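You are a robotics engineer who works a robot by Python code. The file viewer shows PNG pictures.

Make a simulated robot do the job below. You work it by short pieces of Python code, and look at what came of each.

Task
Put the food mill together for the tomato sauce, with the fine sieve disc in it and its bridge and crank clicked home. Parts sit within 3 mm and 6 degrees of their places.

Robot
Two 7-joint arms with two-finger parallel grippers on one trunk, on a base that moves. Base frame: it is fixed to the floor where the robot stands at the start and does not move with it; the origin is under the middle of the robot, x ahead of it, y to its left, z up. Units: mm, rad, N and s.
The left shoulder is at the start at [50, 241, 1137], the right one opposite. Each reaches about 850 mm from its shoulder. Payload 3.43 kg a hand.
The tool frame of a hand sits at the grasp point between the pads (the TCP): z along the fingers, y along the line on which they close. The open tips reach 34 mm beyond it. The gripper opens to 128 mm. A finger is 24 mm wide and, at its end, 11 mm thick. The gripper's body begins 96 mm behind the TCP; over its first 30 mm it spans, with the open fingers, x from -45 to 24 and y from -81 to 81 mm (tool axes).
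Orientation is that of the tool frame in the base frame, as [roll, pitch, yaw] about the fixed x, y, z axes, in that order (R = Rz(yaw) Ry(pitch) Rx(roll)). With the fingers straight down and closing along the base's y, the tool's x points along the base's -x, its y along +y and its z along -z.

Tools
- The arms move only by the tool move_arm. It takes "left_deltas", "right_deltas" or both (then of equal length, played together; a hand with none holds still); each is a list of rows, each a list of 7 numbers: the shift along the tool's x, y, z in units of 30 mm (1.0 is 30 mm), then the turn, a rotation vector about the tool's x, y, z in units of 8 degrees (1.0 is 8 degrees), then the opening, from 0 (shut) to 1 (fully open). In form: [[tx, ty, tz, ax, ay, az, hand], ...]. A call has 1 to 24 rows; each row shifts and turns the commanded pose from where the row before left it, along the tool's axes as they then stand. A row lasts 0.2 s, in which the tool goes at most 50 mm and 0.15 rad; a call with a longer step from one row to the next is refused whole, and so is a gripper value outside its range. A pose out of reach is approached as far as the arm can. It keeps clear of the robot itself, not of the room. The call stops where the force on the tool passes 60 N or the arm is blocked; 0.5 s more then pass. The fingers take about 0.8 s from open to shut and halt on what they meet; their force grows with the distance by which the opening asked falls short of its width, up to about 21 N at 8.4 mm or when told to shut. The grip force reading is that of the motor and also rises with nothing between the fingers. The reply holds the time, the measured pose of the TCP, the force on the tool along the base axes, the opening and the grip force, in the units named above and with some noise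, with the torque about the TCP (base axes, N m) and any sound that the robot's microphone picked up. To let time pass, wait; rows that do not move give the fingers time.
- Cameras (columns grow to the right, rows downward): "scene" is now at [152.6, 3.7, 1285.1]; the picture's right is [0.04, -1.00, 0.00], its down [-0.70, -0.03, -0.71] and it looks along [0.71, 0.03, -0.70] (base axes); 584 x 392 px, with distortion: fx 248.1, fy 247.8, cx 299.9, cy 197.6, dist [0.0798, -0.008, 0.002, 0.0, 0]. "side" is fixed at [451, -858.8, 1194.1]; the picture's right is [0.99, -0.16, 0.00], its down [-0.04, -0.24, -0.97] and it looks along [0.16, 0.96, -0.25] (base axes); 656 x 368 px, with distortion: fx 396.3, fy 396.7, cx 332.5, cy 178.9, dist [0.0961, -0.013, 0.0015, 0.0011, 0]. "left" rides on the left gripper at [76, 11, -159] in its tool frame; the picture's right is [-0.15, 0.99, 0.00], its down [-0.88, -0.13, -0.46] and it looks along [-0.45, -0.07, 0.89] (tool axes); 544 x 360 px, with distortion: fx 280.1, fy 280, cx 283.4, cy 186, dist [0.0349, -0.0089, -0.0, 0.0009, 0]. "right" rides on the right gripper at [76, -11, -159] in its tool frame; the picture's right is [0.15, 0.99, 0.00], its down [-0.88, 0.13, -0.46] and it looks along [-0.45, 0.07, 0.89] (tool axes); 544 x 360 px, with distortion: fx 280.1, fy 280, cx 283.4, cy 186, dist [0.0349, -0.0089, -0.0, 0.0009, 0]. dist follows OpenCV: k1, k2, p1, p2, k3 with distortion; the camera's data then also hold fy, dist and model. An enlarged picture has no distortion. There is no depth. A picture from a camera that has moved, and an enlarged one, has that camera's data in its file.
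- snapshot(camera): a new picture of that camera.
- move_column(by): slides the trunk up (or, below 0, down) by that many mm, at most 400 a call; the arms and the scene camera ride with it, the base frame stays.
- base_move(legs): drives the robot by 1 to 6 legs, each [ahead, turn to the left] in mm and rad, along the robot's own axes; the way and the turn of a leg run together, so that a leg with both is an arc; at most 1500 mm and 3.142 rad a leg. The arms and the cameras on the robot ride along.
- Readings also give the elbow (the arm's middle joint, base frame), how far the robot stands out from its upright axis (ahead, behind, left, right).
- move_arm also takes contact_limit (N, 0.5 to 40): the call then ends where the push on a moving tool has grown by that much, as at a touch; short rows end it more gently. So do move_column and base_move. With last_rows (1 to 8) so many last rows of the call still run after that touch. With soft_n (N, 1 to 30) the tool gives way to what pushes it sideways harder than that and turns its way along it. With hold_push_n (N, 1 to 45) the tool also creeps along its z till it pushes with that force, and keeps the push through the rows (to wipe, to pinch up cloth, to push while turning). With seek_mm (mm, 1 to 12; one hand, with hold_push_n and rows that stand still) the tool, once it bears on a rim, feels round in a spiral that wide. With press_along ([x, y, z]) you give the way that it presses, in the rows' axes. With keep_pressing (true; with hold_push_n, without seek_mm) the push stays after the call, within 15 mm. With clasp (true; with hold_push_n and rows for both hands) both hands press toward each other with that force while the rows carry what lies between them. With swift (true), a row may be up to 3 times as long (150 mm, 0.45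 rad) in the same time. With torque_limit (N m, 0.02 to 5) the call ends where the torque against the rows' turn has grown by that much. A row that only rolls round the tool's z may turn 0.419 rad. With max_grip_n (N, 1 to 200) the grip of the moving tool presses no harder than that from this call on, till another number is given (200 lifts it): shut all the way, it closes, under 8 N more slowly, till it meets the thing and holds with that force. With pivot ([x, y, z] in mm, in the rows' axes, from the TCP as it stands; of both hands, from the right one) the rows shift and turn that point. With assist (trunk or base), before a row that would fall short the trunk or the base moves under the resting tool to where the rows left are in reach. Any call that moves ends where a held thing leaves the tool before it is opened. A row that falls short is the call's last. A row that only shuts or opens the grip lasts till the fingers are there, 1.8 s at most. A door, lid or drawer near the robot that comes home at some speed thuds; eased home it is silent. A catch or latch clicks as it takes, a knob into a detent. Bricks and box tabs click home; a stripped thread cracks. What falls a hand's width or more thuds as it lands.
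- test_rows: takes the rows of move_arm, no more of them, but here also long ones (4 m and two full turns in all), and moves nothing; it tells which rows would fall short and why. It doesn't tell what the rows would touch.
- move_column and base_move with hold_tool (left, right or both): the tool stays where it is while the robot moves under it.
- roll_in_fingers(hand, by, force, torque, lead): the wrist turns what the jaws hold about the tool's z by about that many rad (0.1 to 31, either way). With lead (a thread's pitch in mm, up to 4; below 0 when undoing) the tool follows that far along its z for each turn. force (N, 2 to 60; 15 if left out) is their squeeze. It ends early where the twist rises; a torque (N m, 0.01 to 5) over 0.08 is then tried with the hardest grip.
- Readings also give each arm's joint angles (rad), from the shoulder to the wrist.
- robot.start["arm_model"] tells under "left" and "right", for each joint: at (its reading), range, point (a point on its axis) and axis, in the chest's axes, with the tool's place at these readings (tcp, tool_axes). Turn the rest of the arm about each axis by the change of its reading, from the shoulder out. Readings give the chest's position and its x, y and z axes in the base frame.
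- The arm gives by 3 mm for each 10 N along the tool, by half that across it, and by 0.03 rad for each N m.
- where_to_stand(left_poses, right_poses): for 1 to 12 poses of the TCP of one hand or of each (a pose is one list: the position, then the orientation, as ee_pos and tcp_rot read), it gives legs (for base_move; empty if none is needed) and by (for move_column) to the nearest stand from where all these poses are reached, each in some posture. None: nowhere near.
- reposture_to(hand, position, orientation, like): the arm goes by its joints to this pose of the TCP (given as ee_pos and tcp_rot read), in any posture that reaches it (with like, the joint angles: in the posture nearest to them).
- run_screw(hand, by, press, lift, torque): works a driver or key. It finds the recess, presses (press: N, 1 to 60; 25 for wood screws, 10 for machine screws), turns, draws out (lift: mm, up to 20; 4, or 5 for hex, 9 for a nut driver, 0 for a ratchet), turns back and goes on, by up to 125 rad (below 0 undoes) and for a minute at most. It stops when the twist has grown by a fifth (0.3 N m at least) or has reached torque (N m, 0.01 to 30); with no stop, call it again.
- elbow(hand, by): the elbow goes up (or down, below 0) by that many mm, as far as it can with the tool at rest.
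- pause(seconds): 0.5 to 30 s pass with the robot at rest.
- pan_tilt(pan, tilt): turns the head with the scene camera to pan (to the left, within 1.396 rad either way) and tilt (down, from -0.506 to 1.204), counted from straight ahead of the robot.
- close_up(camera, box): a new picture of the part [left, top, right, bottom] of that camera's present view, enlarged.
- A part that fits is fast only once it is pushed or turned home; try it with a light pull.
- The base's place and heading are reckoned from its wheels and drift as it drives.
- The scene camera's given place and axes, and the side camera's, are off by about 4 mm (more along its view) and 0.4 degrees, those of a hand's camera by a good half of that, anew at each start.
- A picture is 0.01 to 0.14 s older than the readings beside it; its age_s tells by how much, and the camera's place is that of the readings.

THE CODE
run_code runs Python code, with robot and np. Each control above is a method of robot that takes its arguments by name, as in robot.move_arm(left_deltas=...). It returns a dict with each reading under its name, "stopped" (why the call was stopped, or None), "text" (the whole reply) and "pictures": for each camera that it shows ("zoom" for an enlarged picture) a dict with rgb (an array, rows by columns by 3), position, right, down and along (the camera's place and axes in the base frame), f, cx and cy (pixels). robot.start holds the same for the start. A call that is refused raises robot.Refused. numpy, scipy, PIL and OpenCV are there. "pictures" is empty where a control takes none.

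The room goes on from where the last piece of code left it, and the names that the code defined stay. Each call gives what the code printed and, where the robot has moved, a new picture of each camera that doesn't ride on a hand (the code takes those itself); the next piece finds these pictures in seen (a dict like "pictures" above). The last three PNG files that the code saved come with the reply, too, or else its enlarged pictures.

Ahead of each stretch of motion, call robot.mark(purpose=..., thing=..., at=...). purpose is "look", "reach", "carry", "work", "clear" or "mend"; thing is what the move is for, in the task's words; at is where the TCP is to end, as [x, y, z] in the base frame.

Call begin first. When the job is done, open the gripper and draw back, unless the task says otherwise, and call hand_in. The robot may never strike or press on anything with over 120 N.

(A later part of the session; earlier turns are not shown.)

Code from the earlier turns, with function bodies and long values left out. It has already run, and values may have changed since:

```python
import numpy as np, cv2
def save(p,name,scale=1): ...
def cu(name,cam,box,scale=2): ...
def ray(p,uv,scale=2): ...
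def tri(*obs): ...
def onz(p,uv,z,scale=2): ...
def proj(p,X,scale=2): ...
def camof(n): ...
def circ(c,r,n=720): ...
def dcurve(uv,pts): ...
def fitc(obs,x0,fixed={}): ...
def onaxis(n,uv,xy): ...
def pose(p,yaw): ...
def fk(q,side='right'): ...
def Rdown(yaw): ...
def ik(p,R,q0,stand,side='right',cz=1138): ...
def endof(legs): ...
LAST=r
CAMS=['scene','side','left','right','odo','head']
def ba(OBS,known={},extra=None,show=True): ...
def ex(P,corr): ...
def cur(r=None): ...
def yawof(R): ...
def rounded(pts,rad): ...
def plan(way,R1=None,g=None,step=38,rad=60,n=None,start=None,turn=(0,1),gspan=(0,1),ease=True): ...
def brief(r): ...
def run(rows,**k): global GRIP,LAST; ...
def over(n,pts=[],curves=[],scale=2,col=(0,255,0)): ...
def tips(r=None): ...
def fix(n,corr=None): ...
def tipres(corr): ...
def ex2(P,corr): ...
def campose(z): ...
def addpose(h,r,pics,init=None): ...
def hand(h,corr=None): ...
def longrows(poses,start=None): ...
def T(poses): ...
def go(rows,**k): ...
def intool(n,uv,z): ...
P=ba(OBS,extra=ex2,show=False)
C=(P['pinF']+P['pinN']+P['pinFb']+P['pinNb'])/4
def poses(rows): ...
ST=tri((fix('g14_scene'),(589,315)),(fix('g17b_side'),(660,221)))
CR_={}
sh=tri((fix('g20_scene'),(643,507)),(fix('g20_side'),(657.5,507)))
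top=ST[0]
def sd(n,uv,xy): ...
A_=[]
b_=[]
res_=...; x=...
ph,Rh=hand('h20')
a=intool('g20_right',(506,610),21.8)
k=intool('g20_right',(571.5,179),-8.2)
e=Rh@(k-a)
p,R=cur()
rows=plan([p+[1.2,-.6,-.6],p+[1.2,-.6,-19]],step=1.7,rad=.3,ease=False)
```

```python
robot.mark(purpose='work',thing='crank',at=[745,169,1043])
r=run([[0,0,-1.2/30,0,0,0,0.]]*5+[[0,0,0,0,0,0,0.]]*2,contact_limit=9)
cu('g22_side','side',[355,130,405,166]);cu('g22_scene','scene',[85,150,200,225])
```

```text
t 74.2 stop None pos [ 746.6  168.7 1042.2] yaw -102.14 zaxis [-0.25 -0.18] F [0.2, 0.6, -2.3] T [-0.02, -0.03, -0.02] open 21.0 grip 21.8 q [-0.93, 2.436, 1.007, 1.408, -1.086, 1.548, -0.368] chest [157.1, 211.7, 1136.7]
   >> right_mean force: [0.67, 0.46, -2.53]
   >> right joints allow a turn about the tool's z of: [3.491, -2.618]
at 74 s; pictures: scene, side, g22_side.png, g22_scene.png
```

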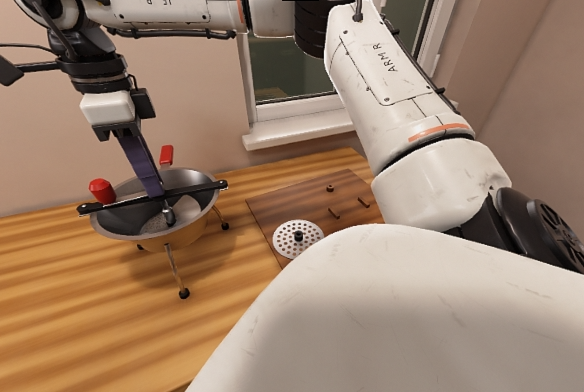

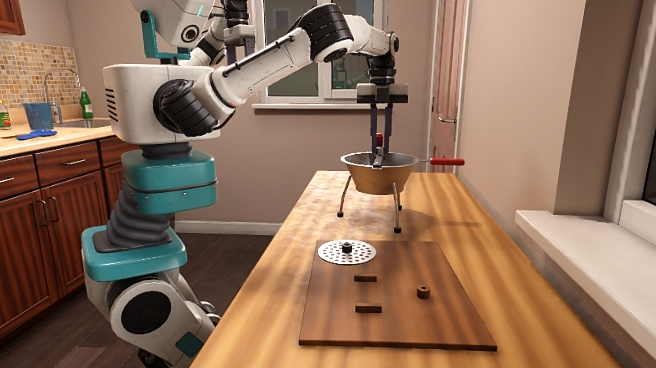

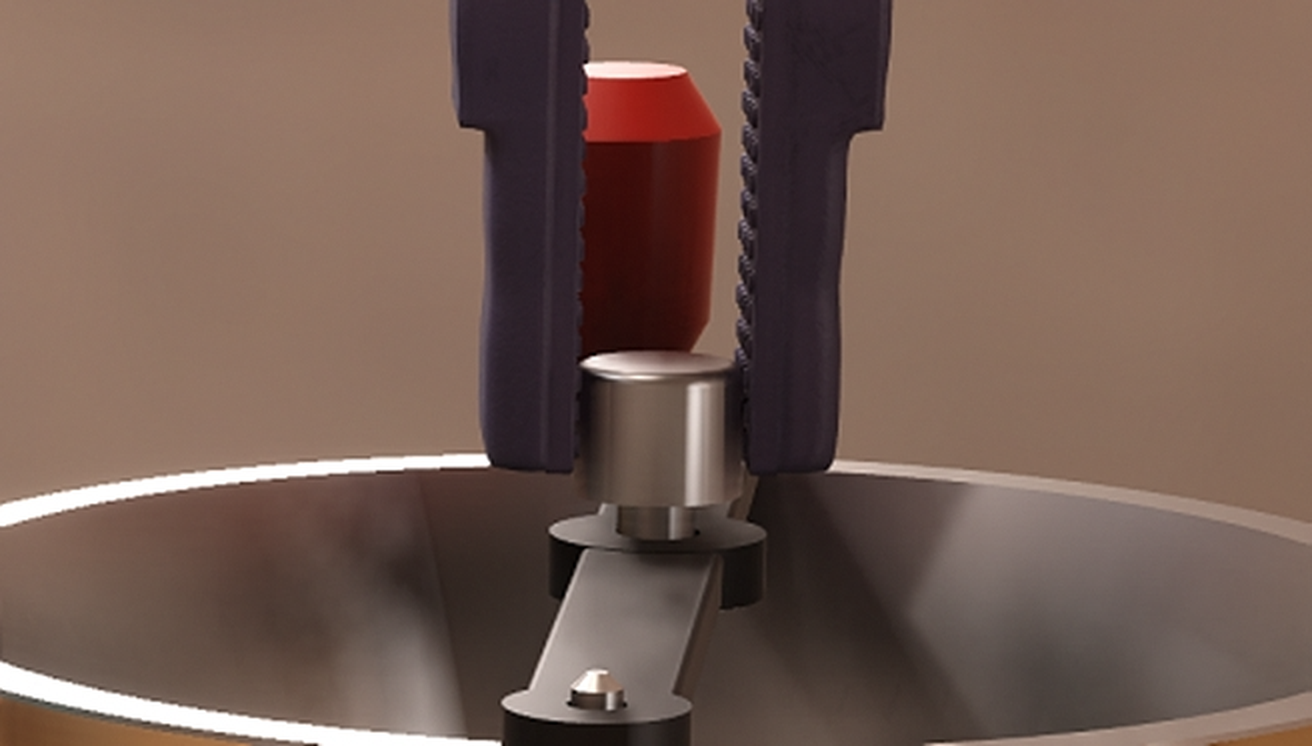

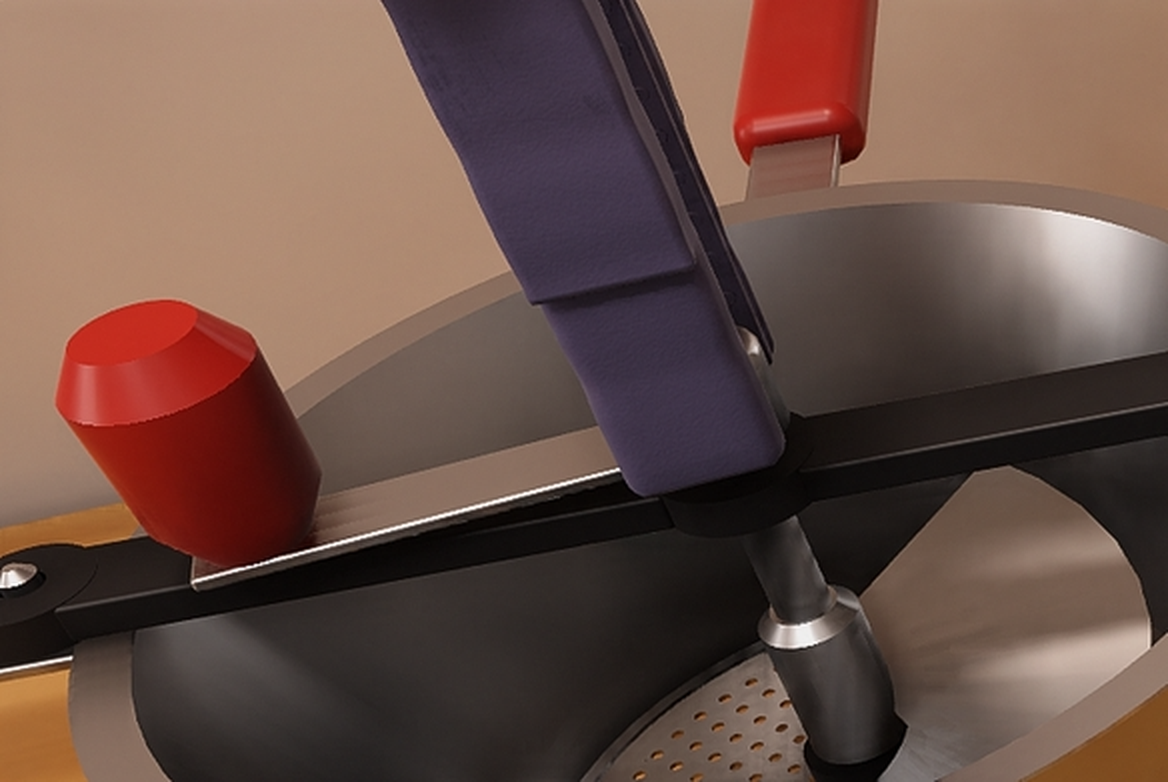

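```python
robot.mark(purpose='clear',thing='crank',at=[640,30,1115])
p,R=cur()
pre=[[0,0,1.2/30,0,0,0,0.],[0,0,1.2/30,0,0,0,0.],[0,0,0,0,0,0,.45]]
q=p+[0,0,-2.4];GRIP=.45
rows=pre+plan([q+[0,0,70],(640,30,1115)],start=(q,R),step=32,rad=35,g=1.,gspan=(.2,1))
r=go(rows)
cu('end_side','side',[325,120,475,240]);cu('end_scene','scene',[65,145,240,265]);cu('end2_side','side',[355,130,405,172])
```

```text
t 77.7 stop None pos [ 637.5   30.4 1114.3] yaw -101.96 zaxis [ 0.19 -0.1 ] F [0.4, -0.5, -0.2] T [-0.01, 0.02, -0.01] open 127.8 grip 0.0 q [-0.506, 1.965, 1.0, 1.861, -1.093, 1.881, -0.286] chest [156.9, 211.7, 1137.0]
   >> right joints allow a turn about the tool's z of: [3.665, -2.793]
at 78 s; pictures: scene, side, end_side.png, end_scene.png, end2_side.png
```

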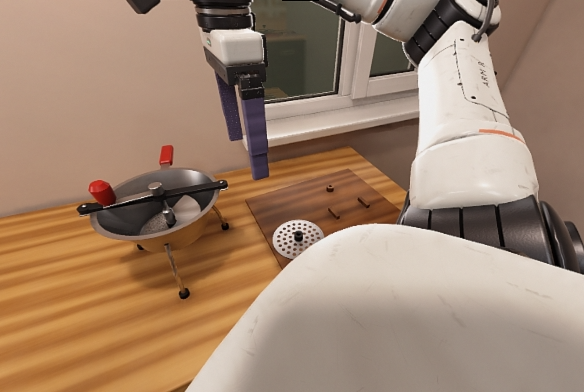

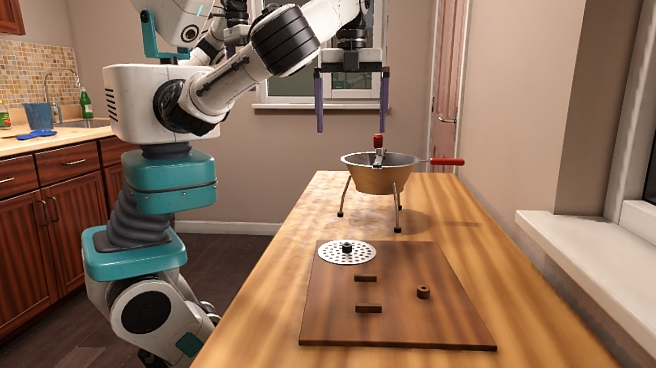

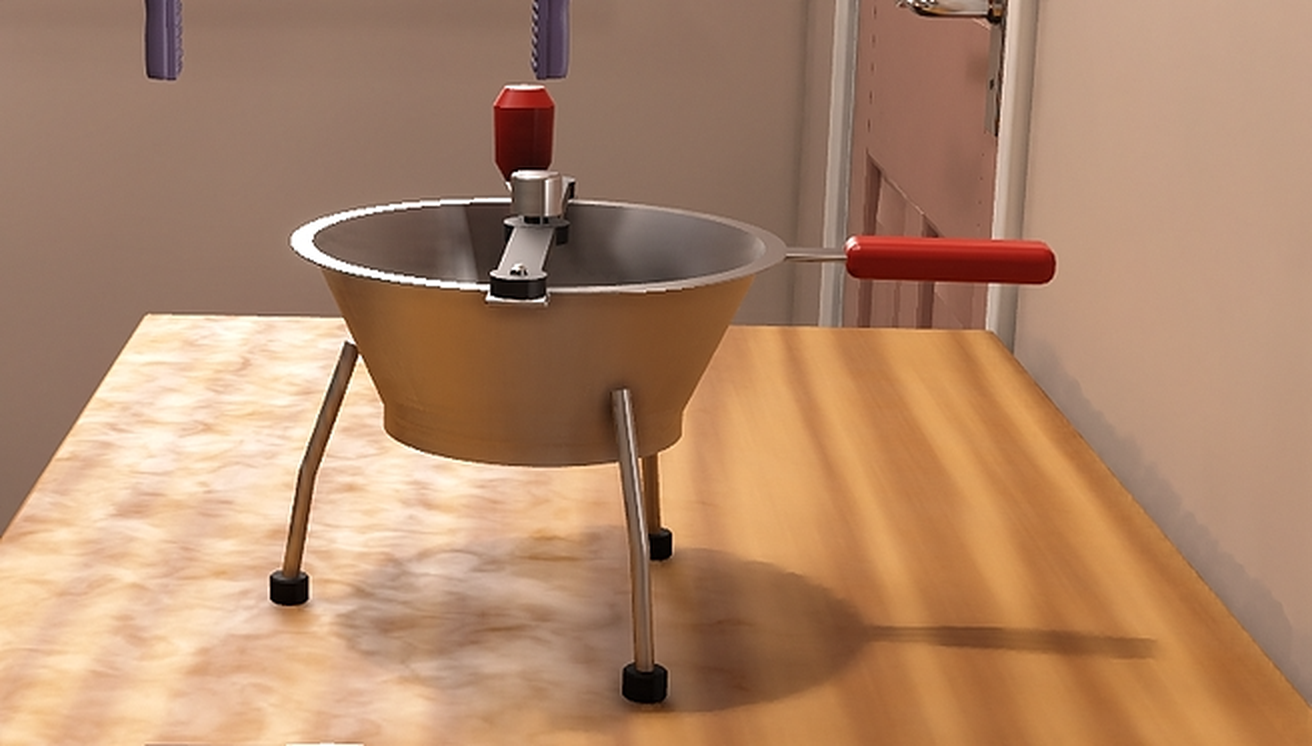

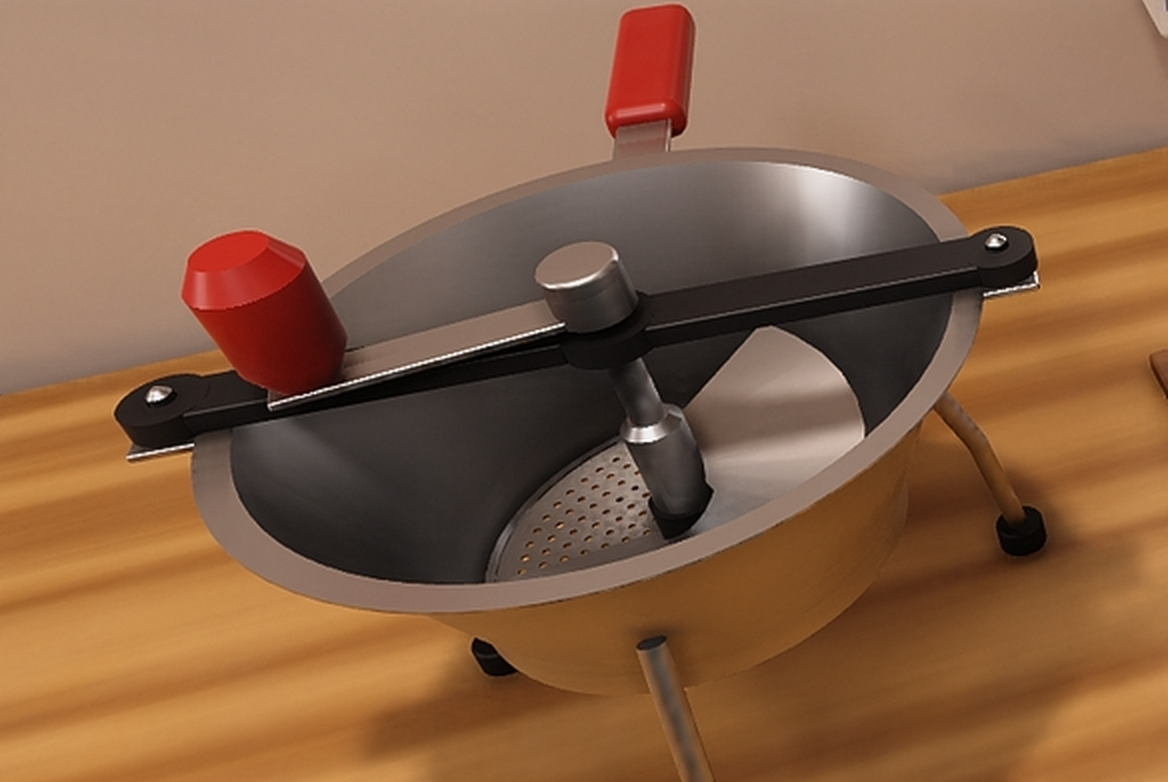

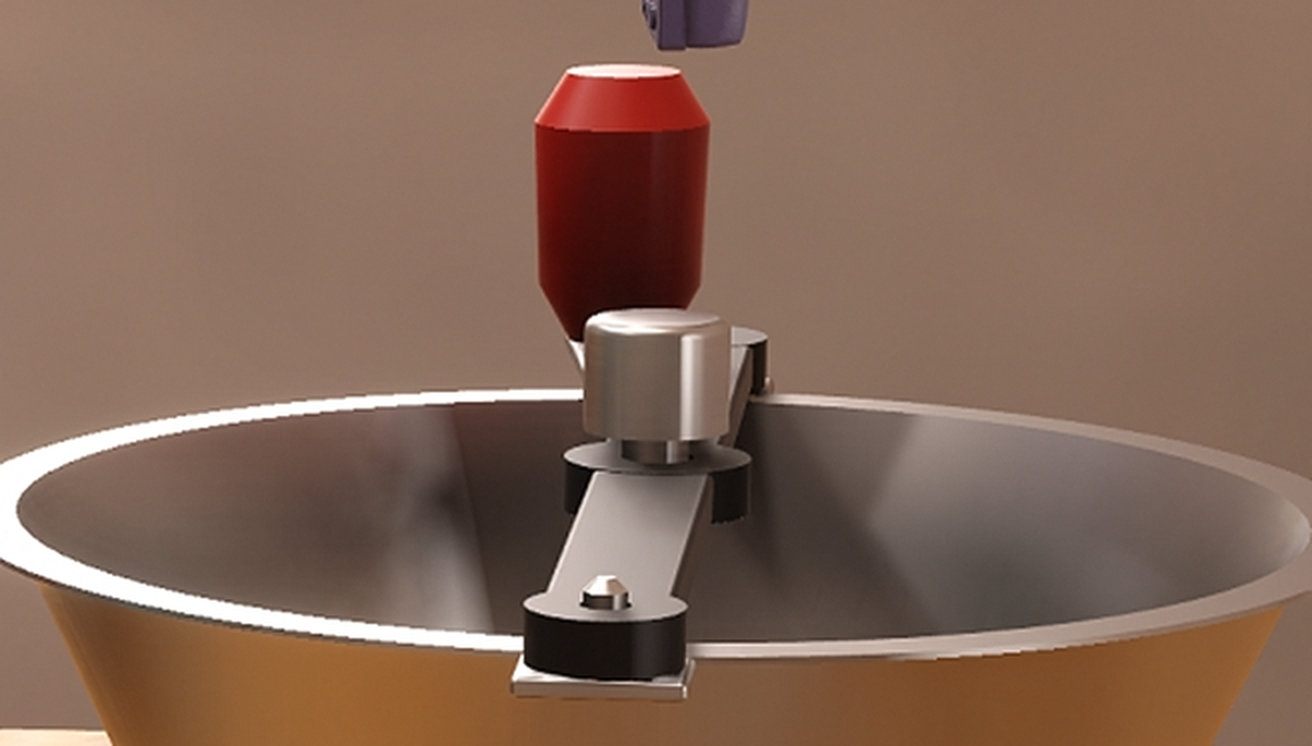

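```python
h=tri((fix('end_scene'),(576,264)),(fix('end2_side'),(657,318)));k=tri((fix('end_scene'),(229,250)),(fix('end2_side'),(624,71)))
print('hub top',h,'expected z',1001.4+17.3,'bowl axis',C[:2]);print('knob top',k,'knob-hub',k[0][2]-h[0][2],'on the board',P['knob'][2]-P['chub'][2])
print('near pin',tri((fix('end_scene'),(995,235)),(fix('end2_side'),(605,576))),P['pinN'])
```

```text
hub top (array([ 747. ,  168.8, 1018.7]), [0.4, 0.4]) expected z 1018.6999999999999 bowl axis [747.31 167.68]
knob top (array([ 760.9,  239.8, 1046.8]), [0.1, 0.1]) knob-hub 28.09999999999991 on the board 29.071553738375997
near pin (array([ 710.5,   61.8, 1002. ]), [0.0, 0.0]) [ 710.37   61.57 1001.78]
at 78 s; pictures: none, as the robot has not moved
```

Request:
hand_in()

```text
Handed in.
```

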